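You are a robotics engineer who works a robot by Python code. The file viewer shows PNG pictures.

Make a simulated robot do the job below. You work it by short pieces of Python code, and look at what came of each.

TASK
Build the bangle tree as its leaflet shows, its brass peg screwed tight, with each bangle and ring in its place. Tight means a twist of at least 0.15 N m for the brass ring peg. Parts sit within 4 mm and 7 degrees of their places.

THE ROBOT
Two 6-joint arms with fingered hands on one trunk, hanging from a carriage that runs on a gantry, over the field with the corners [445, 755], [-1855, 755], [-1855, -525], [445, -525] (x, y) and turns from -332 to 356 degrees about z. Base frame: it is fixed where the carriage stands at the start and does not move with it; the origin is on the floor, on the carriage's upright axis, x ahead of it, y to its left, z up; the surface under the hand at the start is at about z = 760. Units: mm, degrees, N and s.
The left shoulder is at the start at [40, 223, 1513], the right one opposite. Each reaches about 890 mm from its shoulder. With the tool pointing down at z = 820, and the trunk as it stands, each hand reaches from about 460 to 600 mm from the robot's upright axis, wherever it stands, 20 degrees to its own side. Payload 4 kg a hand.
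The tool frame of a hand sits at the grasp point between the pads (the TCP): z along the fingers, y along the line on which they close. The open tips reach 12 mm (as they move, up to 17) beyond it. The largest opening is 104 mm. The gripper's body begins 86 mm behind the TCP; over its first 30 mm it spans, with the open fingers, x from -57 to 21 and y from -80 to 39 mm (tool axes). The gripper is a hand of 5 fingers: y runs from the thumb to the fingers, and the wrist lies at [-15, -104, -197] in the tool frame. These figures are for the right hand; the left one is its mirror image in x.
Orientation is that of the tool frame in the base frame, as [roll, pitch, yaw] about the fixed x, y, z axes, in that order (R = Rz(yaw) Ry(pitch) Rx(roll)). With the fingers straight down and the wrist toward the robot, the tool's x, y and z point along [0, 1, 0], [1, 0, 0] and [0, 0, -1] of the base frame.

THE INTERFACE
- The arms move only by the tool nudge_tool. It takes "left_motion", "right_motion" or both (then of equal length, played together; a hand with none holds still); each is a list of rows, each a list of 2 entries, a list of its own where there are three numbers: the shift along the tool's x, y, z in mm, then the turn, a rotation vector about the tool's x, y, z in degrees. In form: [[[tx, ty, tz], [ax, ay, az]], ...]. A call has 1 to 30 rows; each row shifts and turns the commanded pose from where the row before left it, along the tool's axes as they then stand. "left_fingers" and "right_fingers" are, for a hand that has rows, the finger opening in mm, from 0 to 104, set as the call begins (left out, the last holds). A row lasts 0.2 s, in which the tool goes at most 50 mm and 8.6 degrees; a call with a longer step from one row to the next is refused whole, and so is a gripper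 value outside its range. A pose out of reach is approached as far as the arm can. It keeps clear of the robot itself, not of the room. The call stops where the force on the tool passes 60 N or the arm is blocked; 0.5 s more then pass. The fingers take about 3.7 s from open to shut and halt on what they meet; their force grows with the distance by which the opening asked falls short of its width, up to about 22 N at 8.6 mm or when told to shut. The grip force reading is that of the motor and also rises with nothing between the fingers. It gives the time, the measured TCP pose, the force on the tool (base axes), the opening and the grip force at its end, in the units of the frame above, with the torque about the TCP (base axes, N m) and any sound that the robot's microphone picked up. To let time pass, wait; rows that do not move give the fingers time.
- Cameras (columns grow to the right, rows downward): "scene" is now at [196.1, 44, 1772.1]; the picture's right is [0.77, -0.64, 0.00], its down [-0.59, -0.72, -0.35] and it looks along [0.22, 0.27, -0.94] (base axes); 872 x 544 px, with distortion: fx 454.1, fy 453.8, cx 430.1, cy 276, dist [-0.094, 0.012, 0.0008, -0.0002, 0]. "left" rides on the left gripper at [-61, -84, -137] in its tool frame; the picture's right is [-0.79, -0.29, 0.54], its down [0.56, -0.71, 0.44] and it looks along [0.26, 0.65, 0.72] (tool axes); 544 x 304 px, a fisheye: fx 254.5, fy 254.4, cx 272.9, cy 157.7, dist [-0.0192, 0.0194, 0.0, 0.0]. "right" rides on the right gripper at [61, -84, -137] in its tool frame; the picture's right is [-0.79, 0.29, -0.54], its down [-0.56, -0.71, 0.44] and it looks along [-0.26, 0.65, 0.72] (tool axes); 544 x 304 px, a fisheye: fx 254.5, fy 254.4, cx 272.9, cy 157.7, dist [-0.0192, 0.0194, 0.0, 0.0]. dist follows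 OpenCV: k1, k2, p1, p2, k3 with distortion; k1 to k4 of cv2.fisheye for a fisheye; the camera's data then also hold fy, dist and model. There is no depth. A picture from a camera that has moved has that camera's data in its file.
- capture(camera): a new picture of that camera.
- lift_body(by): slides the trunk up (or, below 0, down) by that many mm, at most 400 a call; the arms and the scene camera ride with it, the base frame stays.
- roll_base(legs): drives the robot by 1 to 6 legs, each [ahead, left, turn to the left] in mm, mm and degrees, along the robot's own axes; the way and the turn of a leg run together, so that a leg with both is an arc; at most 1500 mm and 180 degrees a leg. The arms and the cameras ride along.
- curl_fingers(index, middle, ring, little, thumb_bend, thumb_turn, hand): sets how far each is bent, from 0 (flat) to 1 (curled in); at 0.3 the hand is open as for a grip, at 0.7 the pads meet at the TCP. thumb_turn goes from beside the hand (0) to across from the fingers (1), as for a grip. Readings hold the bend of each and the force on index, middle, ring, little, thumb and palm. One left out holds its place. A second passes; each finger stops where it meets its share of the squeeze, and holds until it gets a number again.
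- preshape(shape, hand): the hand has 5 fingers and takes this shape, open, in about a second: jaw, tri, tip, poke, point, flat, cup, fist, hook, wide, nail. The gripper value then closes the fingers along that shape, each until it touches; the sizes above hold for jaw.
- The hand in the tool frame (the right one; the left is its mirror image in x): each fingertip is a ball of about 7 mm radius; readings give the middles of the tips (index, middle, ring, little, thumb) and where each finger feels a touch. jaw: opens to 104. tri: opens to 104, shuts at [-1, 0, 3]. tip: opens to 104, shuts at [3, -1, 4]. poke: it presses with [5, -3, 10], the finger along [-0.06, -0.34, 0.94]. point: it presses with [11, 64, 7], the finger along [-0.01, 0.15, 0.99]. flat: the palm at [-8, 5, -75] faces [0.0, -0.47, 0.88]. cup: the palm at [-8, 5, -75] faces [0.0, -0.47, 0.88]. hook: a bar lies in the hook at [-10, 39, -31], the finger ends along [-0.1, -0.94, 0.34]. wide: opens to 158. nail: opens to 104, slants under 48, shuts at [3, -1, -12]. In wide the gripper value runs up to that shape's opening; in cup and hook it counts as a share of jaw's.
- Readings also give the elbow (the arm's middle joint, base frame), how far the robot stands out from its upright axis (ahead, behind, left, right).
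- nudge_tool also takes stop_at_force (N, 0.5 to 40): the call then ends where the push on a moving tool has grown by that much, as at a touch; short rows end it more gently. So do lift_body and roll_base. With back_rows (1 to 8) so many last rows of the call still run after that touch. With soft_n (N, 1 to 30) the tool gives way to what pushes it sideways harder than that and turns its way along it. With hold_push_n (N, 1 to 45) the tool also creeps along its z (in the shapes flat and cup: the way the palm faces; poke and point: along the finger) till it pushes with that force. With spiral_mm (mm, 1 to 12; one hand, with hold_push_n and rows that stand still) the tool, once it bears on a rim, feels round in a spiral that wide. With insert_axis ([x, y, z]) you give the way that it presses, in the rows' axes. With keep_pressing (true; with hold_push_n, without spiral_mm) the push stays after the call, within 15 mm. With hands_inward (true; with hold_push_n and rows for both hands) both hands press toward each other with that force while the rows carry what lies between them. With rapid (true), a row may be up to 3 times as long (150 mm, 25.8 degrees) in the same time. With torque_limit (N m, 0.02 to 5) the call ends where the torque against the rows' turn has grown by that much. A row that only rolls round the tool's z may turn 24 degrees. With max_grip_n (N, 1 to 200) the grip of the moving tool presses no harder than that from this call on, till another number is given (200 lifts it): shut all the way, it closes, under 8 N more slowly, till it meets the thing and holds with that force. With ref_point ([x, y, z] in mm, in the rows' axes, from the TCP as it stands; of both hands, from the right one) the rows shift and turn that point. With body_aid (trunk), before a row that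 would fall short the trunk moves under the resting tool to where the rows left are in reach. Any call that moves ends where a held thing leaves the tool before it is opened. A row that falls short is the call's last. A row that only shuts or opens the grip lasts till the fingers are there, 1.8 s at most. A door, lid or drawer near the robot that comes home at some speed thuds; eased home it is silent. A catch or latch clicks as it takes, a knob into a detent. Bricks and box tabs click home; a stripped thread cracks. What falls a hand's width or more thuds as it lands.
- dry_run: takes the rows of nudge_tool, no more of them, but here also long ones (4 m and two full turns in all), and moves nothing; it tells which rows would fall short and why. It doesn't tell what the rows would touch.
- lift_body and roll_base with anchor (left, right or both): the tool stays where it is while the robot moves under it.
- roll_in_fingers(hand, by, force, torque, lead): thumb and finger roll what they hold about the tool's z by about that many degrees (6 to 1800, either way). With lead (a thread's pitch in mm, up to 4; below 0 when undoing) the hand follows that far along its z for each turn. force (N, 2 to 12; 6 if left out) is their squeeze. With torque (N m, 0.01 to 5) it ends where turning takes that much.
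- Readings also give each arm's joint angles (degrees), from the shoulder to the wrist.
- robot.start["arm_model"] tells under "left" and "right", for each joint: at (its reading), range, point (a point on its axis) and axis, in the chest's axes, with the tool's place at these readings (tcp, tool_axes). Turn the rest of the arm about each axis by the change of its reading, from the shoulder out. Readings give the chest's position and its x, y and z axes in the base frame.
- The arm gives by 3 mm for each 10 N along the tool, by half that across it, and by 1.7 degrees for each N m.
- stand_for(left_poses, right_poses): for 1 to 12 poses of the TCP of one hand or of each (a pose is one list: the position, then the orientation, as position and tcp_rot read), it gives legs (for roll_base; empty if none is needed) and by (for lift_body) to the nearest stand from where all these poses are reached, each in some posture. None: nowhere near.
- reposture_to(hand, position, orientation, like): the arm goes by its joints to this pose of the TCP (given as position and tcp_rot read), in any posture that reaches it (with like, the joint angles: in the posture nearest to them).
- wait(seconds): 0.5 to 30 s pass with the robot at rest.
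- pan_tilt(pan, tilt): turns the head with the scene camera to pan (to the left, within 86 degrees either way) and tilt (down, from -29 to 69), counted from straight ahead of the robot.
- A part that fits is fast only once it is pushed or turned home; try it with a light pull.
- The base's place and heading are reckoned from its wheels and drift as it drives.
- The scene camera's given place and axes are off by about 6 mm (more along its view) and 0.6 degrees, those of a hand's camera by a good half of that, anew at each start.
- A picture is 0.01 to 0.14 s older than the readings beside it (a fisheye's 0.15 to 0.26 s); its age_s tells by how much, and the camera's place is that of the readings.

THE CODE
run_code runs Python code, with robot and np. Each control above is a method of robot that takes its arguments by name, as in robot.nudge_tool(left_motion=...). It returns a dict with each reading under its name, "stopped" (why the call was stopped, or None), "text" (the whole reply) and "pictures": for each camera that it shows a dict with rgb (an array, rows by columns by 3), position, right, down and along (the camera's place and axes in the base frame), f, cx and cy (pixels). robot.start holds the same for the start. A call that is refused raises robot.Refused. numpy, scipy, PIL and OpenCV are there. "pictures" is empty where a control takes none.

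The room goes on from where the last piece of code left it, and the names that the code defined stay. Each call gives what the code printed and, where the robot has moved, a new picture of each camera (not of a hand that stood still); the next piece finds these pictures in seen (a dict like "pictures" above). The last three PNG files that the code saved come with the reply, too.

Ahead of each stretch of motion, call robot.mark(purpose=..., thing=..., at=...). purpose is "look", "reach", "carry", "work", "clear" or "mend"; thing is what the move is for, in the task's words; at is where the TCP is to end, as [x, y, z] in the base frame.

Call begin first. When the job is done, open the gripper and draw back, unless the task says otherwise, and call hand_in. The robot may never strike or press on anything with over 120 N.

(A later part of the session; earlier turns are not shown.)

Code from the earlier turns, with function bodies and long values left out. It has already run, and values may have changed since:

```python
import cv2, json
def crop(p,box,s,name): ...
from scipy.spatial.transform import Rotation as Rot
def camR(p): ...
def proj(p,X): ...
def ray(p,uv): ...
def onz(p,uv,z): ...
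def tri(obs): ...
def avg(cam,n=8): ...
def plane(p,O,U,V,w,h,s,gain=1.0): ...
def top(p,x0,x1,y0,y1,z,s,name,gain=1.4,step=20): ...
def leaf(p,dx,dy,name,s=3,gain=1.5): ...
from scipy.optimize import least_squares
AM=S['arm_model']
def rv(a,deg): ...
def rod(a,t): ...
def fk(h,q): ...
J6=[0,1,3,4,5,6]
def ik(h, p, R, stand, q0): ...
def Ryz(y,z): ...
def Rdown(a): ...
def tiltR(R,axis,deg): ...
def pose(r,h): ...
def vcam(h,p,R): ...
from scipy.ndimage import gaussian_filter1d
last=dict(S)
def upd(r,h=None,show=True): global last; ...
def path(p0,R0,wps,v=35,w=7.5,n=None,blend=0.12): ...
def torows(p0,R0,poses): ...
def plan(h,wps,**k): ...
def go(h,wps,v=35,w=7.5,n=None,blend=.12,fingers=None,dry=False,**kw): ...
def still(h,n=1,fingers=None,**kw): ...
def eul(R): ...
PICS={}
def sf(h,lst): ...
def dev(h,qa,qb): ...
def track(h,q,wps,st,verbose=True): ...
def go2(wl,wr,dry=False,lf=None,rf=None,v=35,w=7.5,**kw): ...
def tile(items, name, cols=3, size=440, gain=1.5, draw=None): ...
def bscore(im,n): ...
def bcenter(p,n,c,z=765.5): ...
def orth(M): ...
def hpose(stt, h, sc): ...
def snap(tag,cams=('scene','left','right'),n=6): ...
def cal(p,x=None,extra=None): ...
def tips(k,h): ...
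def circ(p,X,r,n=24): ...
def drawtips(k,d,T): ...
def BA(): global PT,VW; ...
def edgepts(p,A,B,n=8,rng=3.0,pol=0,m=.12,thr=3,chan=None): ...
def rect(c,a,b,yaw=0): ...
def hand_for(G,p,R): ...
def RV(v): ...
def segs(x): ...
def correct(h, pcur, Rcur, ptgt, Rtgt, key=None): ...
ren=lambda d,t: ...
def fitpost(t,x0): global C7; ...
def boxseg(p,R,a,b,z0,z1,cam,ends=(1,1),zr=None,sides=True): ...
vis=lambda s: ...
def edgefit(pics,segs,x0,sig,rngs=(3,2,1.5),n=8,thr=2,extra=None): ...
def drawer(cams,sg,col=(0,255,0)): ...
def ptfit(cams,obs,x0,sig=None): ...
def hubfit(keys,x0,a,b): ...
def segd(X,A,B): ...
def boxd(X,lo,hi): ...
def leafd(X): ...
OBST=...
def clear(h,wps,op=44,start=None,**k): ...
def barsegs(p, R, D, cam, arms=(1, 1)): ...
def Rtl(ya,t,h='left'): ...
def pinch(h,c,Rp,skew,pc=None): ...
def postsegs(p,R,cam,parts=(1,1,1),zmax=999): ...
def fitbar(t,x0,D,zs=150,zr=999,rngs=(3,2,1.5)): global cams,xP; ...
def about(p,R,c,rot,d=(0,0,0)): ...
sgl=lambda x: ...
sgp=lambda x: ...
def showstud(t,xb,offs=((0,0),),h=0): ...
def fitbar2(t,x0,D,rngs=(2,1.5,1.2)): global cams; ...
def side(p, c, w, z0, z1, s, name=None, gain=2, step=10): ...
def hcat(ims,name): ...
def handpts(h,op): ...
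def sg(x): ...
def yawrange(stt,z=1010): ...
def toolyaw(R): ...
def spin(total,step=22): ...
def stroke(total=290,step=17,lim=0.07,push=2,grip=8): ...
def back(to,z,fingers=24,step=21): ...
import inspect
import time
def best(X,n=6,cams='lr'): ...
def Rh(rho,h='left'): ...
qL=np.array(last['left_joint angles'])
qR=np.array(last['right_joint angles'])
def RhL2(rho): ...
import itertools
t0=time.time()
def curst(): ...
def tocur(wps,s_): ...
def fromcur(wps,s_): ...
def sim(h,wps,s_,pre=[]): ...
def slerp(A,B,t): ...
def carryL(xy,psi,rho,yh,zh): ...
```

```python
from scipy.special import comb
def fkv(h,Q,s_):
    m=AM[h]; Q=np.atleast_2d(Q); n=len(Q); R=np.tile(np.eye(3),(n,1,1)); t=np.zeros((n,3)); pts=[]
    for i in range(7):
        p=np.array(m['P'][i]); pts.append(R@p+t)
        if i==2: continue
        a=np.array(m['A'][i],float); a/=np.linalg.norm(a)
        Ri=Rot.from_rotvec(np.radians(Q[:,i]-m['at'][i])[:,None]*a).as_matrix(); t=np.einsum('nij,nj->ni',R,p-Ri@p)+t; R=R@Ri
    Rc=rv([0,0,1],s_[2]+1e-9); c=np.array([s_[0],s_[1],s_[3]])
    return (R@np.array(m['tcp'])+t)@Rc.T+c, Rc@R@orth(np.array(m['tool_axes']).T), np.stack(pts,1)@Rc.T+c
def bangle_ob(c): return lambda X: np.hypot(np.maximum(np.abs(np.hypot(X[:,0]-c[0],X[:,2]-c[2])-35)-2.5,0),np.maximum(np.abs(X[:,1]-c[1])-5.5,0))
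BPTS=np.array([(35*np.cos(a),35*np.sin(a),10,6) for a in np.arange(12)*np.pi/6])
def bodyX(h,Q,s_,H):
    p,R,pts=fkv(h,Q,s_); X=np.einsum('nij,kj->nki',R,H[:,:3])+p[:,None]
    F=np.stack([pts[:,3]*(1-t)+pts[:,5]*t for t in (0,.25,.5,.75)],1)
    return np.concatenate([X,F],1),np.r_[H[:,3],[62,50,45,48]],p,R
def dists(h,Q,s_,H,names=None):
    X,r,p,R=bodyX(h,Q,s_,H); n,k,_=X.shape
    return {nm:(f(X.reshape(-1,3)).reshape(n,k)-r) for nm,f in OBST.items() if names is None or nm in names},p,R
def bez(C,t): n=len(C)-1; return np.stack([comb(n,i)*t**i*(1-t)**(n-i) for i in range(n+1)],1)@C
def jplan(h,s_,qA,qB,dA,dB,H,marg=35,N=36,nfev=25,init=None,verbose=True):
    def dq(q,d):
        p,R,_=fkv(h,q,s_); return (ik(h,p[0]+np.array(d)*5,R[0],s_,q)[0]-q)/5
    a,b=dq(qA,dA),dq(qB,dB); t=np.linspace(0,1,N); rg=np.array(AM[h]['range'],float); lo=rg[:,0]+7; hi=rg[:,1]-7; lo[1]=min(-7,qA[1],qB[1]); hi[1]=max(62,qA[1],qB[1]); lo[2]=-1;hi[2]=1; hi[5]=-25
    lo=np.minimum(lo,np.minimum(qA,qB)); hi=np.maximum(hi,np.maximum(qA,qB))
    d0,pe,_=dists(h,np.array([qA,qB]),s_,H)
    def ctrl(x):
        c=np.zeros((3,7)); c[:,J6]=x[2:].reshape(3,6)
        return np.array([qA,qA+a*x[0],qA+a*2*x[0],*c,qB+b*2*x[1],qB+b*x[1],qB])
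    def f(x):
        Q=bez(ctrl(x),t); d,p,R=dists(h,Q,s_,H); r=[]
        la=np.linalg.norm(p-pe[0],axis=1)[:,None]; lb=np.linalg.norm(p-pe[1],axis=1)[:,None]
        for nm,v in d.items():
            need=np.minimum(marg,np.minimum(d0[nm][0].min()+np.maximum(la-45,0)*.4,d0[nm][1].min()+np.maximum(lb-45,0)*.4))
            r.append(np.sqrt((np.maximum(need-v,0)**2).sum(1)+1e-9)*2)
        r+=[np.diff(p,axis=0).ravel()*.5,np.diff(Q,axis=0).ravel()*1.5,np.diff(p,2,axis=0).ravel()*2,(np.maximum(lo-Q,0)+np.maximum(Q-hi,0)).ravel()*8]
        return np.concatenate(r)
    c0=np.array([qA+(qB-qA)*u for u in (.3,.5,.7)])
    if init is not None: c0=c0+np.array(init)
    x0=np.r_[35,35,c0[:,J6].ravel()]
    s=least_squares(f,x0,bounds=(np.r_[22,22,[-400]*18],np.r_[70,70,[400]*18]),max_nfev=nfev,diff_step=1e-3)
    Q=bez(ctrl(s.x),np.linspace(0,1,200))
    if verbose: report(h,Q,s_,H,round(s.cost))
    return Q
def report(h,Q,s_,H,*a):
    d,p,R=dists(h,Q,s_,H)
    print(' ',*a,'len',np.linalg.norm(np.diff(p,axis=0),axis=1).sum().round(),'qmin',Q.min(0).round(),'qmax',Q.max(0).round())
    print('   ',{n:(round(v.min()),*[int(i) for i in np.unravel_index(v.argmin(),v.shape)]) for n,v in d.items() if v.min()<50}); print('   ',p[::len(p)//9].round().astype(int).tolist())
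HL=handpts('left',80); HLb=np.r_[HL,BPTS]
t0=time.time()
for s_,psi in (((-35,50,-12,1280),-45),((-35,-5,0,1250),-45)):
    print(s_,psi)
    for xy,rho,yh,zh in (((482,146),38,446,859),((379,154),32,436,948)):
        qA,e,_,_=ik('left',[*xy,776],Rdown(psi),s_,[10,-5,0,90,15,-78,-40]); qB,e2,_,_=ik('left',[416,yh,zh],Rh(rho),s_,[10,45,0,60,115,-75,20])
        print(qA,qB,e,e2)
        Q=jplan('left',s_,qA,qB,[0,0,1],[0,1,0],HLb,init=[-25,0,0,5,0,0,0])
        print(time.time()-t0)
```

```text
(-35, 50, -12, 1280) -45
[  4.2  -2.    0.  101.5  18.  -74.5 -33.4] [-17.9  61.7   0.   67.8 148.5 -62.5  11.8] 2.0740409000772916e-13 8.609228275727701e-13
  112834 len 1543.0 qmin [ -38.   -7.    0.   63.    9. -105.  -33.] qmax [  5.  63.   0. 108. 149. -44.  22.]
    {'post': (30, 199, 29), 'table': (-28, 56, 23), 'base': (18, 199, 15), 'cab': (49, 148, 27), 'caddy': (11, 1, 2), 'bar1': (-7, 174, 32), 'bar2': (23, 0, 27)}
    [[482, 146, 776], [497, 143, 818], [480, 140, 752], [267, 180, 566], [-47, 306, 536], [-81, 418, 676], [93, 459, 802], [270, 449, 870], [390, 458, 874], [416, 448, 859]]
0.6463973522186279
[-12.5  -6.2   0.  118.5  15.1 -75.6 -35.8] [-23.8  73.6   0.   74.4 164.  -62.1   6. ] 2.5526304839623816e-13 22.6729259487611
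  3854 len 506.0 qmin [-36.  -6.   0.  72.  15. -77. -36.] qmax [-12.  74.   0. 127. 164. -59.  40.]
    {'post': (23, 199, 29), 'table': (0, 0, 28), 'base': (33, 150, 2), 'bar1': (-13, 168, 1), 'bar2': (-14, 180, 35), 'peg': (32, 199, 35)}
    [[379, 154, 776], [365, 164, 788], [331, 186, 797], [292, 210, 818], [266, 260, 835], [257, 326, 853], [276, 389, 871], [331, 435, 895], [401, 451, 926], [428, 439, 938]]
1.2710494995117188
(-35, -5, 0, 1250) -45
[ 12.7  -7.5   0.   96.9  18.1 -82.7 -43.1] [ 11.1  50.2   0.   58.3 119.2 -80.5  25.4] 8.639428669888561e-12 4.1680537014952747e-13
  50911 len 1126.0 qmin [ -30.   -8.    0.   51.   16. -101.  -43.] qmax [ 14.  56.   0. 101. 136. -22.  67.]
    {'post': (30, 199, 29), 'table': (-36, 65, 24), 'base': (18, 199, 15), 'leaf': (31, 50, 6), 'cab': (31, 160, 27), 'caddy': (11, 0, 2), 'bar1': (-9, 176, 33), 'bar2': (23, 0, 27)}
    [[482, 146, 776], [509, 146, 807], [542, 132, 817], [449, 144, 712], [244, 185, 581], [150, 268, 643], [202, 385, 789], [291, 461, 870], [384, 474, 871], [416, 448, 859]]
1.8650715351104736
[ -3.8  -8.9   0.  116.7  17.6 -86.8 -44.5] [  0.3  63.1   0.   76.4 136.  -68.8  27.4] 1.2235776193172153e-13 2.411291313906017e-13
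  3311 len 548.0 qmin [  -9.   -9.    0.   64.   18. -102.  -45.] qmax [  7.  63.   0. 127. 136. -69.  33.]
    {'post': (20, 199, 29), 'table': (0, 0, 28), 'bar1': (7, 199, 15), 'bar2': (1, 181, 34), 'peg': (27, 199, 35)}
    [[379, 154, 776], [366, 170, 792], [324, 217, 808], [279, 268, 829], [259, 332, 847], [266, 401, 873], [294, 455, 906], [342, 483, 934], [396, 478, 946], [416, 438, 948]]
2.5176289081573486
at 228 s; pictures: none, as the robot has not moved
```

```python
OBST['table']=lambda X: X[:,2]-760
def lin(h,s_,q,d,n=12):
    p,R,_=fkv(h,q,s_); out=[np.array(q)]
    for t in np.linspace(0,1,n)[1:]: out.append(ik(h,p[0]+np.array(d)*t,R[0],s_,out[-1])[0])
    return np.array(out)
def jplan(h,s_,qA,qB,dA,dB,H,marg=32,N=40,nfev=60,init=(-20,0,0,10,0,0,0),verbose=True,q1max=68,q5hi=-25):
    LA,LB=lin(h,s_,qA,dA),lin(h,s_,qB,dB); qA,qB=LA[-1],LB[-1]
    a=(LA[-1]-LA[-2])/np.linalg.norm(dA)*11; b=(LB[-1]-LB[-2])/np.linalg.norm(dB)*11
    t=np.linspace(0,1,N); rg=np.array(AM[h]['range'],float); lo=rg[:,0]+7; hi=rg[:,1]-7; lo[1]=-7; hi[1]=q1max; lo[2]=-1;hi[2]=1; hi[5]=q5hi
    lo=np.minimum(lo,np.minimum(qA,qB)-1); hi=np.maximum(hi,np.maximum(qA,qB)+1)
    d0,pe,_=dists(h,np.array([qA,qB]),s_,H)
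    def ctrl(x):
        c=np.zeros((3,7)); c[:,J6]=x[2:].reshape(3,6)
        return np.array([qA,qA+a*x[0],*c,qB+b*x[1],qB])
    def f(x):
        Q=bez(ctrl(x),t); d,p,R=dists(h,Q,s_,H); r=[]
        la=np.linalg.norm(p-pe[0],axis=1)[:,None]; lb=np.linalg.norm(p-pe[1],axis=1)[:,None]
        for nm,v in d.items():
            need=np.minimum(marg,np.minimum(d0[nm][0].min()+la*.15,d0[nm][1].min()+lb*.15))
            r.append(np.maximum(need-v,0).ravel()*2)
        r+=[np.diff(p,axis=0).ravel()*.5,np.diff(Q,axis=0).ravel()*1.5,np.diff(p,2,axis=0).ravel()*4,(np.maximum(lo-Q,0)+np.maximum(Q-hi,0)).ravel()*8]
        return np.concatenate(r)
    c0=np.array([qA+(qB-qA)*u for u in (.25,.5,.8)])+np.array(init)
    x0=np.r_[35,35,c0[:,J6].ravel()]
    s=least_squares(f,x0,bounds=(np.r_[25,25,[-400]*18],np.r_[90,90,[400]*18]),max_nfev=nfev)
    Q=np.r_[LA[:-1],bez(ctrl(s.x),np.linspace(0,1,150)),LB[-2::-1]]
    if verbose: report(h,Q,s_,H,round(s.cost))
    return Q
t0=time.time()
for s_,psi in (((-35,-5,0,1250),-45),((-35,-15,0,1230),-35),((-35,10,0,1270),-55),((-15,-15,0,1260),-40)):
    print(s_,psi)
    for xy,rho,yh,zh,dy in (((482,146),38,446,859,50),((379,154),32,436,948,46)):
        qA,e,_,_=ik('left',[*xy,776],Rdown(psi),s_,[10,-5,0,90,15,-78,-40]); qB,e2,_,_=ik('left',[416,yh,zh],Rh(rho),s_,[10,45,0,60,115,-75,20])
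        print(qA,qB,e.round(1),e2.round(1))
        Q=jplan('left',s_,qA,qB,[0,0,22],[0,dy,0],HLb)
print(time.time()-t0)
```

```text
(-35, -5, 0, 1250) -45
[ 12.7  -7.5   0.   96.9  18.1 -82.7 -43.1] [ 11.1  50.2   0.   58.3 119.2 -80.5  25.4] 0.0 0.0
  4227 len 666.0 qmin [  -6.   -8.    0.   28.   18. -108.  -43.] qmax [ 32.  55.   0. 129. 119. -80.  25.]
    {'post': (30, 171, 29), 'table': (0, 0, 28), 'base': (18, 171, 15), 'cab': (26, 154, 27), 'caddy': (11, 0, 2), 'bar1': (2, 164, 35), 'bar2': (23, 0, 27), 'peg': (31, 88, 27)}
    [[482, 146, 776], [473, 149, 813], [409, 186, 833], [334, 249, 833], [279, 329, 830], [261, 411, 838], [291, 477, 852], [352, 514, 858], [407, 502, 859], [416, 446, 859]]
[ -3.8  -8.9   0.  116.7  17.6 -86.8 -44.5] [  0.3  63.1   0.   76.4 136.  -68.8  27.4] 0.0 0.0
  2932 len 583.0 qmin [  -6.  -10.    0.   62.   17. -102.  -45.] qmax [ 10.  68.   0. 128. 136. -69.  27.]
    {'post': (20, 171, 29), 'table': (0, 0, 28), 'base': (50, 50, 28), 'bar1': (7, 171, 15), 'bar2': (2, 165, 35), 'peg': (27, 171, 35)}
    [[379, 154, 776], [374, 161, 805], [339, 207, 821], [292, 268, 841], [263, 339, 864], [267, 411, 892], [303, 467, 922], [358, 497, 942], [408, 492, 948], [416, 436, 948]]
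(-35, -15, 0, 1230) -35
[ 11.4  -8.9   0.  101.5  11.9 -82.2 -34. ] [ 10.6  52.7   0.   59.9 121.3 -80.7  27. ] 0.0 0.0
  4066 len 658.0 qmin [  -7.   -9.    0.   33.   11. -106.  -34.] qmax [ 30.  59.   0. 132. 121. -81.  27.]
    {'post': (30, 89, 17), 'table': (0, 0, 28), 'base': (18, 171, 15), 'cab': (26, 154, 27), 'caddy': (18, 0, 2), 'bar1': (2, 164, 35), 'bar2': (31, 29, 27), 'peg': (31, 90, 27)}
    [[482, 146, 776], [473, 150, 806], [408, 188, 822], [331, 247, 827], [278, 326, 829], [262, 409, 840], [290, 474, 852], [350, 512, 859], [407, 503, 859], [416, 446, 859]]
[ -4.8 -10.9   0.  120.7  11.4 -86.  -36.6] [  0.2  66.    0.   76.4 138.7 -69.3  27.9] 0.0 0.0
  3109 len 583.0 qmin [  -5.  -12.    0.   61.   11. -108.  -37.] qmax [ 11.  68.   0. 132. 139. -69.  28.]
    {'post': (20, 171, 29), 'table': (0, 0, 28), 'base': (50, 47, 28), 'bar1': (7, 171, 15), 'bar2': (2, 165, 35), 'peg': (27, 171, 35)}
    [[379, 154, 776], [374, 161, 805], [339, 210, 822], [291, 273, 845], [263, 346, 869], [270, 418, 898], [306, 471, 926], [359, 497, 944], [409, 492, 948], [416, 436, 948]]
(-35, 10, 0, 1270) -55
[ 14.7  -7.4   0.   91.2  22.4 -83.5 -52.6] [ 10.8  47.7   0.   57.9 117.4 -79.4  24.2] 0.0 0.0
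  4238 len 671.0 qmin [  -6.   -8.    0.   28.   22. -108.  -53.] qmax [ 31.  52.   0. 126. 117. -79.  24.]
    {'post': (30, 171, 29), 'table': (0, 0, 28), 'base': (18, 171, 15), 'cab': (26, 153, 27), 'caddy': (5, 0, 2), 'bar1': (2, 164, 35), 'bar2': (16, 0, 27), 'peg': (32, 85, 27)}
    [[482, 146, 776], [473, 149, 816], [411, 186, 841], [336, 247, 841], [280, 325, 834], [261, 408, 839], [291, 476, 852], [352, 514, 858], [407, 502, 859], [416, 446, 859]]
[ -2.1  -8.7   0.  111.7  21.6 -88.2 -53.5] [ -0.1  60.2   0.   77.3 133.3 -67.6  27.2] 0.0 0.0
  2838 len 580.0 qmin [ -6.  -9.   0.  64.  21. -98. -54.] qmax [  8.  68.   0. 124. 133. -68.  27.]
    {'post': (20, 171, 29), 'table': (0, 0, 28), 'bar1': (7, 171, 15), 'bar2': (2, 165, 35), 'peg': (27, 171, 35)}
    [[379, 154, 776], [374, 161, 805], [339, 204, 821], [294, 262, 841], [264, 332, 864], [267, 404, 892], [302, 462, 921], [357, 495, 942], [408, 492, 948], [416, 436, 948]]
(-15, -15, 0, 1260) -40
[  8.1  -7.4   0.  100.8  16.1 -80.2 -39.5] [  8.9  51.3   0.   56.6 121.6 -81.3  22.2] 0.0 0.0
  4971 len 673.0 qmin [ -13.   -8.    0.   13.   15. -104.  -40.] qmax [ 40.  56.   0. 132. 122. -80.  22.]
    {'post': (30, 85, 17), 'table': (0, 0, 28), 'base': (18, 171, 15), 'cab': (29, 160, 27), 'caddy': (14, 0, 2), 'bar1': (2, 164, 35), 'bar2': (29, 0, 27), 'peg': (30, 86, 27)}
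    [[482, 146, 776], [472, 150, 812], [401, 194, 831], [324, 263, 832], [274, 351, 829], [262, 433, 838], [301, 492, 854], [367, 520, 865], [409, 495, 864], [416, 446, 859]]
[ -8.6  -8.5   0.  119.2  16.1 -82.8 -41.4] [ -3.6  65.1   0.   75.1 140.4 -69.1  23. ] 0.0 0.0
  3080 len 587.0 qmin [  -9.   -9.    0.   60.   15. -104.  -41.] qmax [  7.  68.   0. 132. 140. -69.  23.]
    {'post': (20, 171, 29), 'table': (0, 0, 28), 'bar1': (7, 171, 15), 'bar2': (2, 165, 35), 'peg': (27, 171, 35)}
    [[379, 154, 776], [374, 161, 806], [339, 211, 828], [291, 275, 853], [261, 348, 875], [267, 419, 900], [303, 472, 926], [359, 498, 944], [409, 492, 948], [416, 436, 948]]
11.656898021697998
at 228 s; pictures: none, as the robot has not moved
```

```python
S2=(-35,-15,0,1240)
for P,psi in (([482,146,776],-35),([482,146,776],-40),([379,154,776],-50),([379,154,880],-50),([379,154,776],-55)):
    print(P,psi,ik('left',P,Rdown(psi),S2,[10,-5,0,90,15,-78,-40])[0],sim('left',[(P,Rdown(psi))],S2,pre=[([416,384,1060],Rdown(-110))]).split('\n')[0][:200])
pr,Rr=pose(last,'right')
for z in (1020,1060,1100):
    print(z,ik('right',[470,-230,z],Rr,S2,qR)[:3],ik('right',[470,-165,z],Rr,curst(),qR)[:3])
pl,Rl=pose(last,'left')
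wl=[(pl+[0,0,70],Rdown(-112)),([392,300,1062],Rdown(-85)),([379,225,990],Rdown(-60)),([379,219,900],Rdown(-52))]
wr=[([470,-165,1070],Rr)]
clear('left',wl,op=60); clear('left',wl,op=92)
go2(wl,wr,dry=True); track('left',qL,wl,curst());
```

```text
[482, 146, 776] -35 [ 11.   -8.7   0.  100.1  12.2 -80.5 -34.4] every row is in reach
[482, 146, 776] -40 [ 11.9  -7.3   0.   99.5  16.  -82.5 -38.3] every row is in reach
[379, 154, 776] -50 [ -2.4  -5.    0.  117.7  23.  -90.5 -46. ] every row is in reach
[379, 154, 880] -50 [   5.4   -6.7    0.   130.1   22.4 -109.2  -38.3] every row is in reach
[379, 154, 776] -55 [ -1.3  -3.5   0.  116.8  26.3 -92.6 -49.1] every row is in reach
1020 (array([ 16.7,  36.7,   0. , 118.9,  82.3, -72.1,   1.2]), np.float64(2.4153051052219603e-13), np.float64(25.0807825428476)) (array([ 12.8,  17.6,   0. ,  68.3,  83.7, -64.3, -55.9]), np.float64(3.12929323455915e-13), np.float64(40.60322184084109))
1060 (array([ 20.8,  38.7,   0. , 120.8,  83.8, -73.9,   6.4]), np.float64(2.5975798622644134e-13), np.float64(23.220865757835256)) (array([  9.9,  19.3,   0. ,  79.3,  81.8, -64.9, -47. ]), np.float64(8.356262049235999e-13), np.float64(42.287593039149435))
1100 (array([ 25.8,  40.1,   0. , 121.8,  85.4, -76.3,  11.2]), np.float64(3.5057178114333455e-13), np.float64(22.195988479023043)) (array([  8.1,  21.2,   0. ,  88.1,  80.4, -65.6, -39.1]), np.float64(3.788137999024147e-13), np.float64(44.19043725562561))
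{'post': (13, 0, 18), 'bar2': (8, 0, 5), 'peg': (18, 7, 18)}
{'post': (28, 0, 18), 'bar2': (11, 0, 5), 'peg': (19, 19, 18)}
13 every row is in reach
left fingertips at the last pose, as now bent (base frame): [[383.0, 204.0, 896.0], [393.0, 218.0, 897.0], [397.0, 241.0, 965.0], [408.0, 253.0, 971.0], [367.0, 235.0, 898.0]]
right fingertips at the last pose, as now bent (base frame): [[508.0, -127.0, 1094.0], [522.0, -139.0, 1084.0], [535.0, -155.0, 1077.0], [547.0, -183.0, 1079.0], [424.0, -194.0, 1046.0]]
    [ 415.8  383.3 1059.8] [  23.    18.9    0.    72.9   52.6 -111.7 -108.6] err 0 marg 3 sing 99 elb [ 161.7  384.1 1285.1] wr [ 468.8  474.5 1257. ]
    [ 392  300 1062] [  7.5  14.4   0.   97.3  51.8 -97.5 -75.8] err 0 marg 7 sing 98 elb [  80.3  357.9 1246.4] wr [ 397.8  405.3 1259.2]
    [379 225 990] [ -1.6  -0.4   0.   95.9  32.1 -76.1 -62.9] err 0 marg 23 sing 76 elb [  27.1  270.  1228.1] wr [ 339.8  322.9 1187.2]
    [379 219 900] [  0.4  -1.8   0.   76.8  32.3 -57.2 -65.3] err 0 marg 21 sing 57 elb [  39.4  261.7 1229.2] wr [ 326.5  310.5 1097.2]
at 228 s; pictures: scene
```

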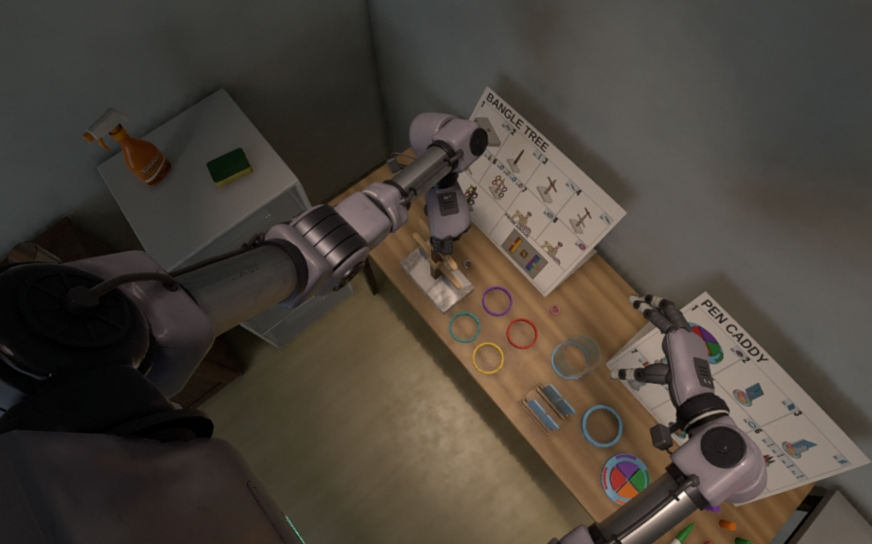

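```python
robot.mark(purpose='clear',thing='brass peg',at=[416,384,1060])
r=still('left',1,fingers=33)
pl,Rl=pose(last,'left')
snap('69',n=4)
wl=[(pl+[0,0,72],Rdown(-114)),([392,300,1064],Rdown(-85)),([378,225,985],Rdown(-58)),([377,219,865],Rdown(-50))]
clear('left',wl,op=92)
robot.mark(purpose='reach',thing='yellow bangle',at=[379,154,777])
r=go2(wl,wr,lf=92,v=30)
snap('70',n=4)
```

```text
t 229.1 stopped: None
  left position=[415.2, 385.0, 990.1] tcp_rot=[179.9, 0.0, -28.1] ft_force=[0.2, 0.3, 0.1] moment=[0.01, -0.02, -0.01] opening=34.5 grasp_force=0.1 finger forces=[0.0, 0.1, 0.1, 0.0, 0.1, 0.0] joint angles=[30.3, 14.7, 0.0, 48.4, 42.0, -102.9, -127.2]
  > left_mean force: [0.1, -0.47, 0.06]
  > right_mean force: [-0.03, -0.04, 0.21]
  > left joints allow a turn about the tool's z of: [40.0, -290.0]
{'post': (30, 0, 18), 'bar1': (46, 59, 14), 'bar2': (12, 0, 5), 'peg': (18, 0, 11)}
t 232.8 stopped: None
  left position=[377.7, 219.9, 866.7] tcp_rot=[-179.9, -0.3, 40.0] ft_force=[-0.5, 0.5, -0.7] moment=[0.0, 0.03, -0.02] opening=91.7 grasp_force=0.0 finger forces=[0.1, 0.0, 0.0, 0.1, 0.0, 0.0] joint angles=[3.0, -1.6, 0.0, 67.0, 34.7, -49.9, -68.3]
  right position=[470.7, -165.6, 1069.1] tcp_rot=[155.1, -27.9, 134.8] ft_force=[0.8, 0.6, 0.1] moment=[0.03, -0.02, 0.01] opening=103.7 grasp_force=0.0 finger forces=[0.0, 0.1, 0.0, 0.0, 0.0, 0.1] joint angles=[9.7, 19.6, 0.0, 81.2, 81.3, -65.3, -45.2]
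  > left joints allow a turn about the tool's z of: [60.0, -40.0]
  > right joints allow a turn about the tool's z of: [160.0, -60.0]
at 233 s; pictures: scene, right, left
```

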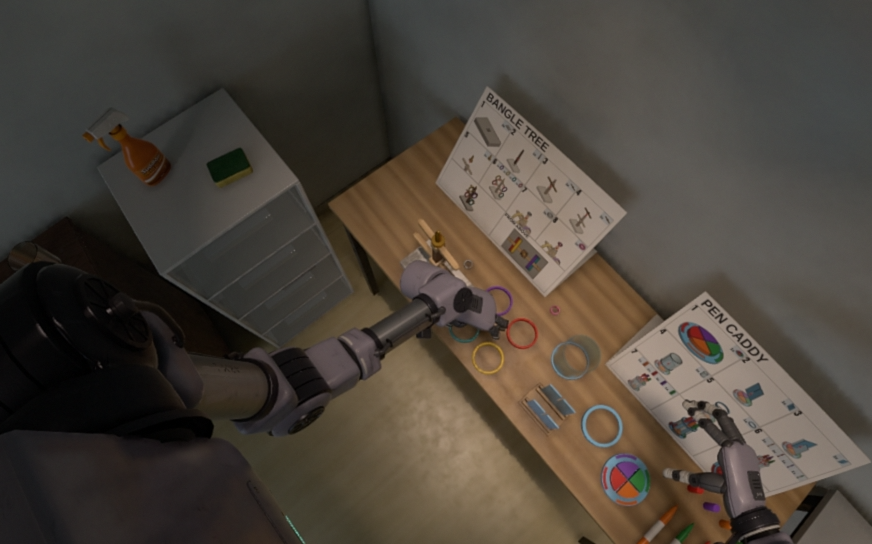

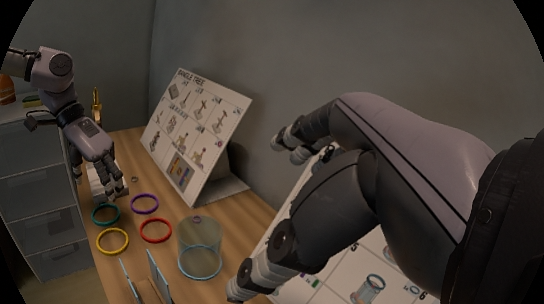

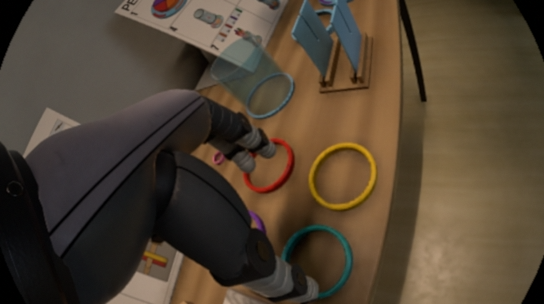

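```python
r=upd(robot.roll_base(legs=[[0,-65,0]]))
if not r['stopped']:
    r=upd(robot.lift_body(by=-333,anchor='both'))
print(curst())
snap('71',n=6)
```

```text
t 234.0 stopped: None
  left position=[378.3, 154.4, 866.2] tcp_rot=[-179.9, -0.2, 39.9] ft_force=[-0.3, 0.3, 0.1] moment=[0.01, 0.0, 0.03] opening=91.7 grasp_force=0.0 finger forces=[0.1, 0.0, 0.0, 0.1, 0.0, 0.1] joint angles=[3.0, -1.6, 0.0, 67.0, 34.7, -49.9, -68.4]
  right position=[470.4, -229.5, 1070.2] tcp_rot=[155.1, -27.9, 134.8] ft_force=[0.3, 0.8, 0.0] moment=[0.03, 0.0, -0.03] opening=103.7 grasp_force=0.1 finger forces=[0.1, 0.0, 0.0, 0.0, 0.1, 0.0] joint angles=[9.7, 19.6, 0.0, 81.2, 81.3, -65.3, -45.2]
t 239.4 stopped: None
  left position=[378.1, 154.0, 865.4] tcp_rot=[-179.9, -0.2, 39.9] ft_force=[0.7, -0.1, 0.3] moment=[-0.01, 0.01, 0.01] opening=91.7 grasp_force=0.0 finger forces=[0.0, 0.0, 0.0, 0.1, 0.0, 0.0] joint angles=[3.5, -6.4, 0.0, 129.0, 22.4, -106.3, -39.7]
  right position=[469.7, -229.0, 1069.9] tcp_rot=[155.1, -27.9, 134.8] ft_force=[0.3, 0.2, -0.2] moment=[-0.03, -0.01, 0.02] opening=103.7 grasp_force=0.0 finger forces=[0.0, 0.0, 0.0, 0.1, 0.1, 0.0] joint angles=[21.9, 38.9, 0.0, 121.2, 84.1, -74.6, 7.5]
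(-34.2, -15.8, np.float64(0.005729577932209639), 1241.6)
at 239 s; pictures: scene, right, left
```

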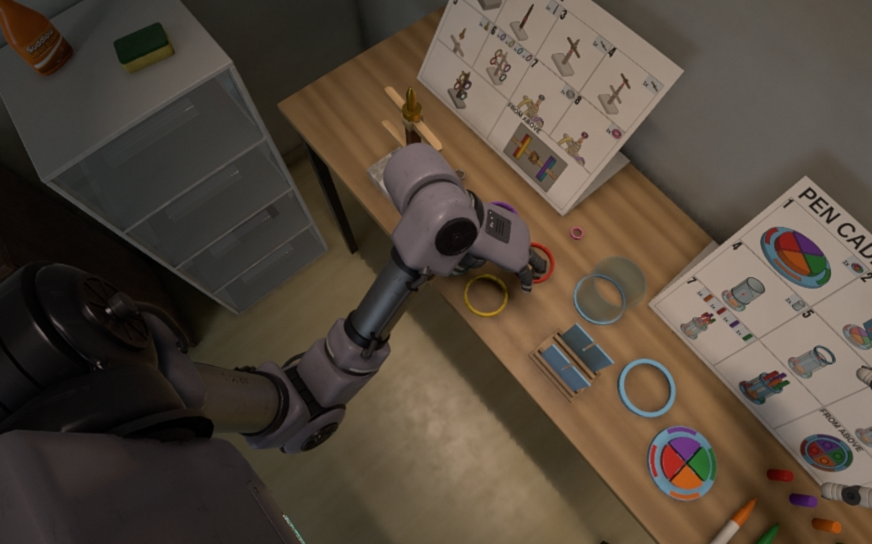

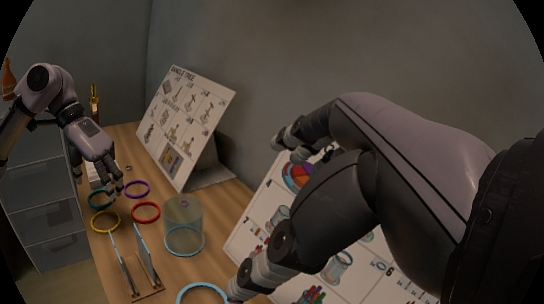

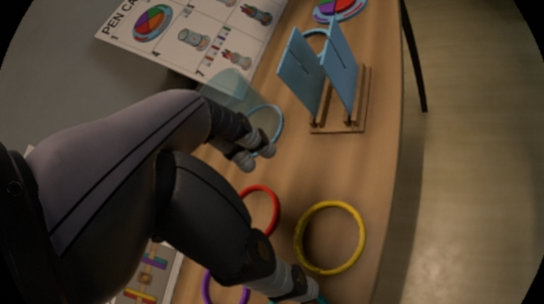

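```python
from scipy.ndimage import map_coordinates
HUE=dict(yellow=(47,9,.72),red=(3,12,.68),teal=(165,25,.4),purple=(285,25,.45),pink=(345,20,.3))
def ishue(rgb,name):
    if name is None: return np.ones(len(rgb),bool)
    hsv=cv2.cvtColor((np.array(rgb,np.float32)/255).reshape(-1,1,3),cv2.COLOR_RGB2HSV)[:,0]; h0,dh,s0_=HUE[name]
    return (np.abs((hsv[:,0]-h0+180)%360-180)<dh)&(hsv[:,1]>s0_)
def samp(p,uv):
    src=p.get('f32',p['rgb'].astype(np.float32)); uv=np.asarray(uv)
    return np.stack([map_coordinates(src[...,c],[uv[...,1],uv[...,0]],order=1,mode='nearest') for c in range(3)],-1)
def bandsil(p,c,R,Ro,Ri,Hh,n=72,bev=.35):
    th=np.arange(n)*2*np.pi/n; e=np.c_[np.cos(th),np.sin(th),0*th]@R.T; tg=np.c_[-np.sin(th),np.cos(th),0*th]@R.T; a=R[:,2]
    m=proj(p,c+e*(Ro+Ri)/2); t=proj(p,c+e*(Ro+Ri)/2+tg*.5)-m; t/=np.linalg.norm(t,axis=1)[:,None]; nn=np.c_[t[:,1],-t[:,0]]
    D=np.stack([((proj(p,c+e*r+a*z)-m)*nn).sum(1) for r in (Ro-bev,Ri+bev) for z in (Hh/2-bev,-Hh/2+bev)],1)
    return np.r_[m+nn*D.max(1)[:,None],m+nn*D.min(1)[:,None]],np.r_[nn,-nn]
BD=[37.3,32.8,10.5]
def bandfit(cams,name,c0,R0,dims=None,sig=(5,5,.5,.01,.01,.01,.01,.01),rngs=(4,2.5,1.5),thr=3,out=None,half=None,inset=1.2):
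    dims=np.array(BD if dims is None else dims,float); x=np.zeros(8); c0=np.array(c0,float)
    def mod(x): return (c0+R0@x[:3],R0@RV([x[3],x[4],1e-9]),*(dims+x[5:]))
    for rng in rngs:
        M=[]
        for p in cams:
            uv,nn=bandsil(p,*mod(x)); s=np.arange(-rng,rng+.01,.1); P=uv[:,None]+nn[:,None]*s[None,:,None]
            A,B=samp(p,P+nn[:,None]*.7),samp(p,P-nn[:,None]*.7); g=np.linalg.norm(A-B,axis=2)
            ok=ishue(samp(p,P-nn[:,None]*inset).reshape(-1,3),name).reshape(g.shape)
            if name: ok&=~ishue(samp(p,P+nn[:,None]*1.8).reshape(-1,3),name).reshape(g.shape)
            g=gaussian_filter1d(g,3,axis=1); j=(g*ok).argmax(1); i=np.arange(len(uv))
            good=(j>0)&(j<len(s)-1)&(g[i,j]>thr)&ok[i,j]&(g[i,j]>=g[i,np.maximum(j-1,0)])&(g[i,j]>=g[i,np.minimum(j+1,len(s)-1)])
            good&=(uv[:,0]>3)&(uv[:,1]>3)&(uv[:,0]<p['rgb'].shape[1]-4)&(uv[:,1]<p['rgb'].shape[0]-4)
            M.append((good,P[i,j]))
        def f(x):
            r=[]
            for p,(good,P) in zip(cams,M):
                uv,nn=bandsil(p,*mod(x)); r.append((((uv-P)*nn).sum(1)/.3)[good])
            r=np.concatenate(r); return np.r_[np.sign(r)*np.sqrt(2.25*np.log1p(r*r/2.25)),x/np.array(sig)]
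        s=least_squares(f,x); x=s.x
    m=mod(x)
    if out:
        its=[]
        for p in cams:
            uv,_=bandsil(p,*m); cc=(uv.min(0)+uv.max(0))/2; its.append((p,cc[0],cc[1],half or int(np.ptp(uv,axis=0).max()*.7+3)))
        def dr(k,d,T):
            i=[id(p) for p in cams].index(id(k))
            for u,v in T(bandsil(k,*m)[0]): d.ellipse((u-1,v-1,u+1,v+1),fill=(0,255,0))
            if M[i][0].any():
                for u,v in T(M[i][1][M[i][0]]): d.ellipse((u-1,v-1,u+1,v+1),fill=(0,0,255))
        tile(its,out,len(cams),600,2,dr)
    print(name,'c',m[0],'axis',np.round(m[1][:,2]*57.3,1),'dims',np.round(m[2:],1),'n',[int(g.sum()) for g,_ in M],'res',round(np.median(np.abs(s.fun[:-8]))*.3,2))
    return m
I3=np.eye(3)
for k in ('l70','l71','s71','r71'):
    print(k,end=' '); bandfit([cal(k)],'yellow',[379.2,154,765.3],I3,sig=(5,5,.01,.01,.01,1,1,1))
m=bandfit([cal('l70'),cal('l71'),cal('s71')],'yellow',[379.2,154,765.3],I3,sig=(5,5,3,.01,.01,1,1,1),out='a.png')
for k in ('l70','r71','s70'):
    print(k,end=' '); bandfit([cal(k)],'red',[482.1,146.1,765.3],I3,sig=(5,5,.01,.01,.01,1,1,1))
print(last['left_fingertips'],tips('l71','left'),PICS['l71']['hp']['left'][0])
```

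```text
l70 yellow c [382.5 153.2 765.3] axis [-0.  -0.  57.3] dims [37.4 33.   4.9] n [113] res 0.17
l71 yellow c [380.1 154.1 765.3] axis [-0.   0.  57.3] dims [36.8 32.9 13. ] n [95] res 0.18
s71 yellow c [381.9 154.5 765.3] axis [-0.   0.  57.3] dims [36.3 32.5  8.6] n [85] res 0.17
r71 yellow c [379.5 162.6 765.3] axis [ 0.   0.  57.3] dims [37.  33.5  5.6] n [74] res 0.15
yellow c [381.2 154.1 767.8] axis [-0.   0.  57.3] dims [37.  32.6  4.9] n [113, 98, 87] res 0.26
l70 red c [484.1 147.  765.3] axis [-0.  -0.  57.3] dims [37.3 31.7  8.3] n [100] res 0.11
r71 red c [481.2 148.3 765.3] axis [ 0.   0.  57.3] dims [36.8 32.3  7.3] n [128] res 0.11
s70 red c [480.6 146.4 765.3] axis [-0.   0.  57.3] dims [36.9 32.2  9. ] n [118] res 0.1
[[-10.1, 53.0, 4.2], [9.3, 52.2, 4.1], [26.8, -6.2, -56.2], [42.1, -9.9, -62.6], [0.2, -54.7, 2.9]] [[404.3 107.3 861.5]
 [418.6 120.4 861.7]
 [394.4 176.3 922. ]
 [403.7 188.9 928.5]
 [343.  196.5 862.8]] [378.  154.4 865.7]
at 239 s; pictures: a.png
```

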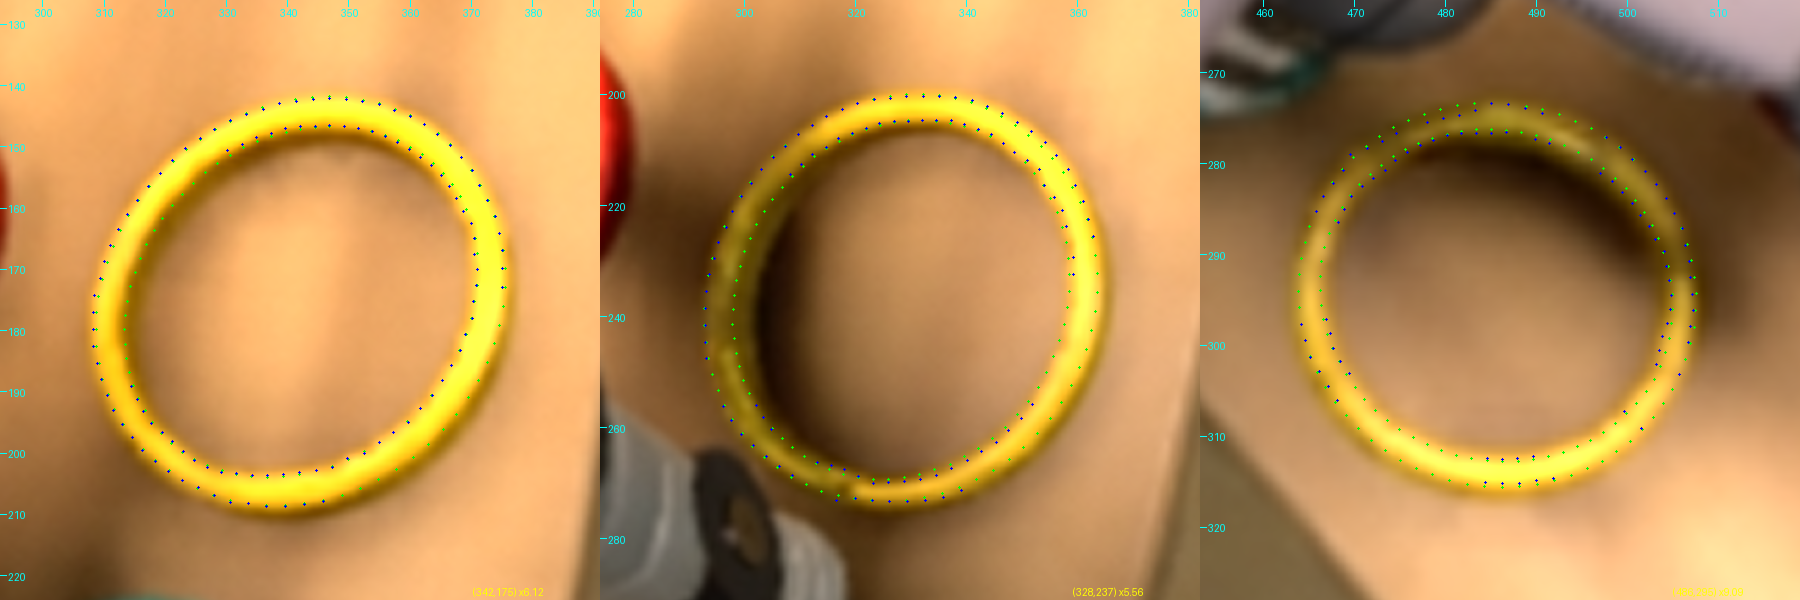

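```python
r=go('left',[([380.2,154.0,780],Rdown(-50))],v=28,fingers=86)
r=go('left',[([380.2,154.0,769],Rdown(-50))],v=2.2,stop_at_force=1.8)
print(last['left_fingertips'],last['left_touch'])
snap('72',n=4)
u,v=proj(cal('l72'),[380,154,765])[0]; u2,v2=proj(cal('r72'),[380,160,765])[0]
tile([('l72',u,v,75),('r72',u2,v2,40)],'a.png',2,750,2)
```

```text
t 240.9 stopped: None
  left position=[379.5, 154.8, 779.2] tcp_rot=[-179.9, -0.2, 39.9] ft_force=[-0.7, 0.5, 0.7] moment=[0.01, -0.01, -0.03] opening=86.8 grasp_force=0.0 finger forces=[0.0, 0.0, 0.0, 0.0, 0.1, 0.0] joint angles=[-2.4, -4.6, 0.0, 118.0, 23.2, -90.6, -45.8]
  > left joints allow a turn about the tool's z of: [50.0, -10.0]
t 242.6 stopped: stopped in row 6 (left hand): the force on the tool changed by as much as was asked; the commanded pose now lies on the row's line, as far along as the tool got
  left position=[381.8, 153.9, 771.7] tcp_rot=[179.9, 0.2, 40.0] ft_force=[0.6, -0.4, 0.6] moment=[-0.02, -0.01, -0.01] opening=86.9 grasp_force=0.0 finger forces=[0.1, 0.5, 0.0, 0.0, 0.0, 0.0] joint angles=[-2.4, -4.5, 0.0, 116.7, 23.7, -89.5, -46.0]
  > left_touch: [-, [11.6, 51.2, 12.5], -, -, -]
  > left joints allow a turn about the tool's z of: [50.0, -10.0]
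  > stopped in row 6 (left hand): the force on the tool changed by as much as was asked; the commanded pose now lies on the row's line, as far along as the tool got
[[-9.7, 50.1, 4.4], [10.7, 50.1, 3.6], [26.0, -7.0, -55.2], [42.2, -9.8, -60.3], [-0.1, -50.2, 3.4]] [None, [11.6, 51.2, 12.5], None, None, None]
at 243 s; pictures: scene, left, a.png
```

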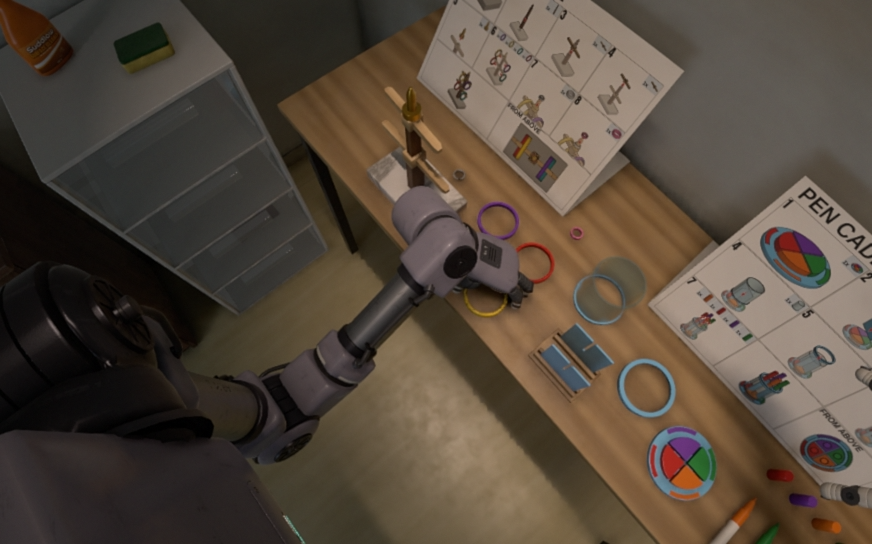

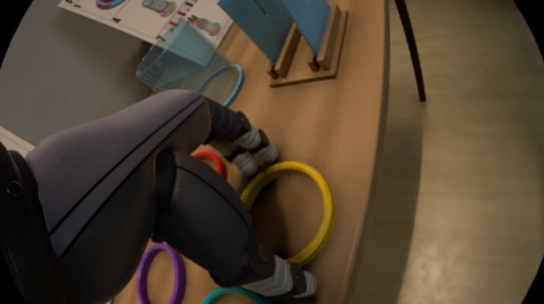

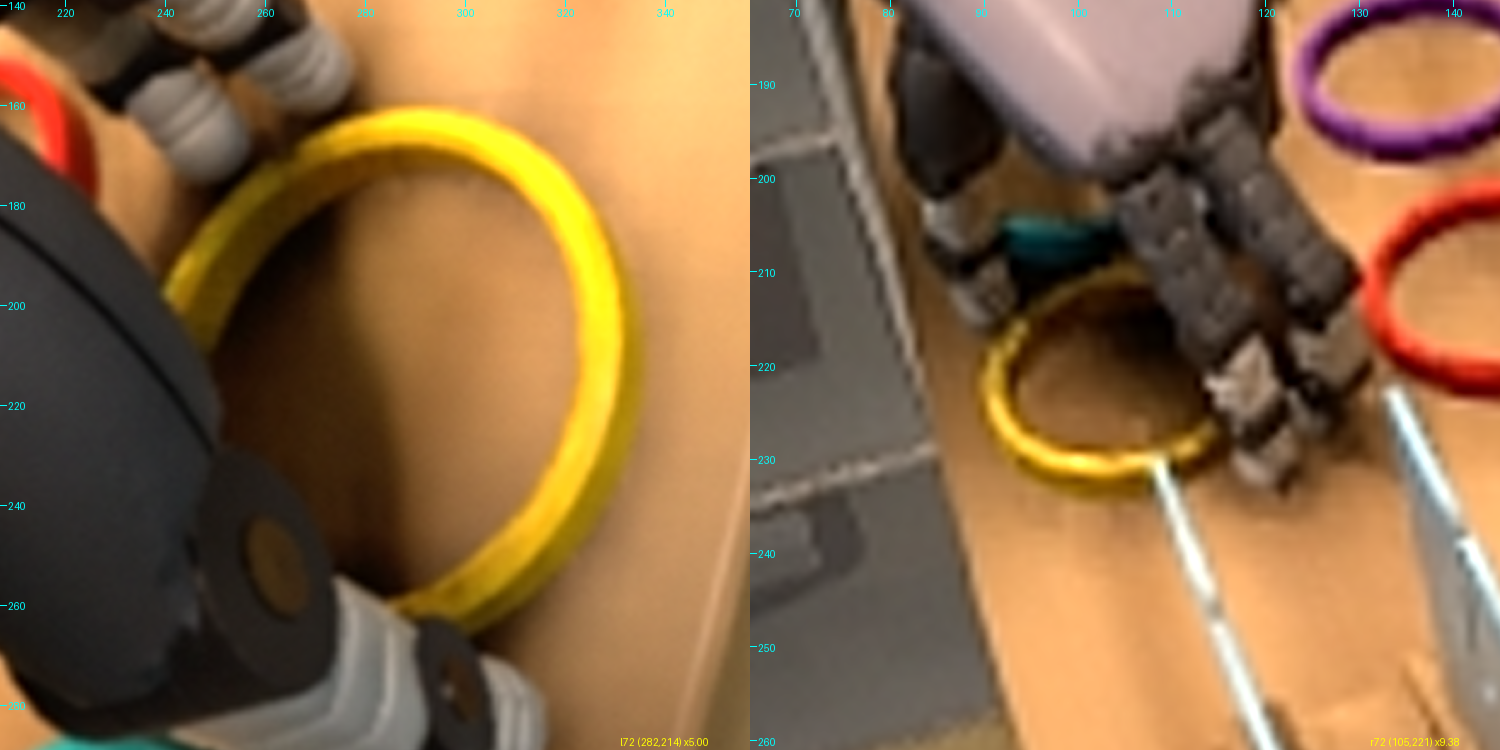

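```python
r=still('left',2,fingers=0,max_grip_n=5,hold_push_n=2.5)
print(last['left_fingertips'],last['left_touch'])
snap('73',n=6)
CH=dict(yellow=[0,0,1.7],red=[0,1.2,1.2],teal=[1.7,0,0],purple=[0,1.7,0])
src=inspect.getsource(bandfit).replace("half=None,inset=1.2)","half=None,inset=1.2,ch=(1,1,1))").replace("np.linalg.norm(A-B,axis=2)","np.linalg.norm((A-B)*np.array(ch),axis=2)")
BFSRC=src; exec(src)
def inhand(k,h,m):
    p,R=PICS[k]['hp'][h]; print('  in hand',R.T@(m[0]-p),'axis',(R.T@m[1][:,2])*57.3); return R.T@(m[0]-p),R.T@m[1]
for k in ('l70','l71','l72','l73'):
    m=bandfit([cal(k)],'yellow',[380,154,765],I3,sig=(5,5,.01,.01,.01,1,1,1),ch=CH['yellow'],out='a.png'); inhand(k,'left',m)
```

```text
t 244.5 stopped: None
  left position=[380.5, 154.5, 771.4] tcp_rot=[179.7, 0.3, 40.1] ft_force=[0.8, 1.0, 1.8] moment=[-0.03, -0.11, 0.02] opening=67.3 grasp_force=4.8 finger forces=[2.0, 5.2, 0.0, 0.0, 4.7, 0.0] joint angles=[-2.7, -4.5, 0.0, 116.8, 23.8, -89.3, -46.0]
  > left_mean force: [-0.2, 0.43, 1.78]
  > left_touch: [[-9.3, 35.1, 3.8], [9.6, 35.1, 7.8], -, -, [0.4, -37.2, 2.8]]
  > right_mean force: [-0.34, 0.14, 0.05]
  > left joints allow a turn about the tool's z of: [50.0, -10.0]
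[[-9.3, 39.7, 4.3], [10.3, 38.9, 3.8], [26.4, -6.7, -62.3], [41.9, -9.9, -67.0], [-0.9, -43.0, 3.0]] [[-9.3, 35.1, 3.8], [9.6, 35.1, 7.8], None, None, [0.4, -37.2, 2.8]]
yellow c [381.8 154.1 765. ] axis [ 0.  -0.  57.3] dims [38.6 30.9  7.9] n [66] res 0.11
  in hand [-39.9  53.2 100.4] axis [  0.2  -0.  -57.3]
yellow c [380.8 154.2 765. ] axis [ 0.   0.  57.3] dims [38.5 31.1  8.2] n [63] res 0.19
  in hand [  1.7   2.  100.7] axis [  0.2   0.  -57.3]
yellow c [380.7 154.8 765. ] axis [-0.  -0.  57.3] dims [37.5 32.1 10.6] n [59] res 0.26
  in hand [-0.2 -0.8  6.9] axis [ -0.2   0.1 -57.3]
yellow c [379.2 155.1 765. ] axis [ 0.  -0.  57.3] dims [37.3 31.9 10.5] n [56] res 0.24
  in hand [-0.2 -1.1  6.2] axis [ -0.3   0.3 -57.3]
at 244 s; pictures: scene, left, a.png
```

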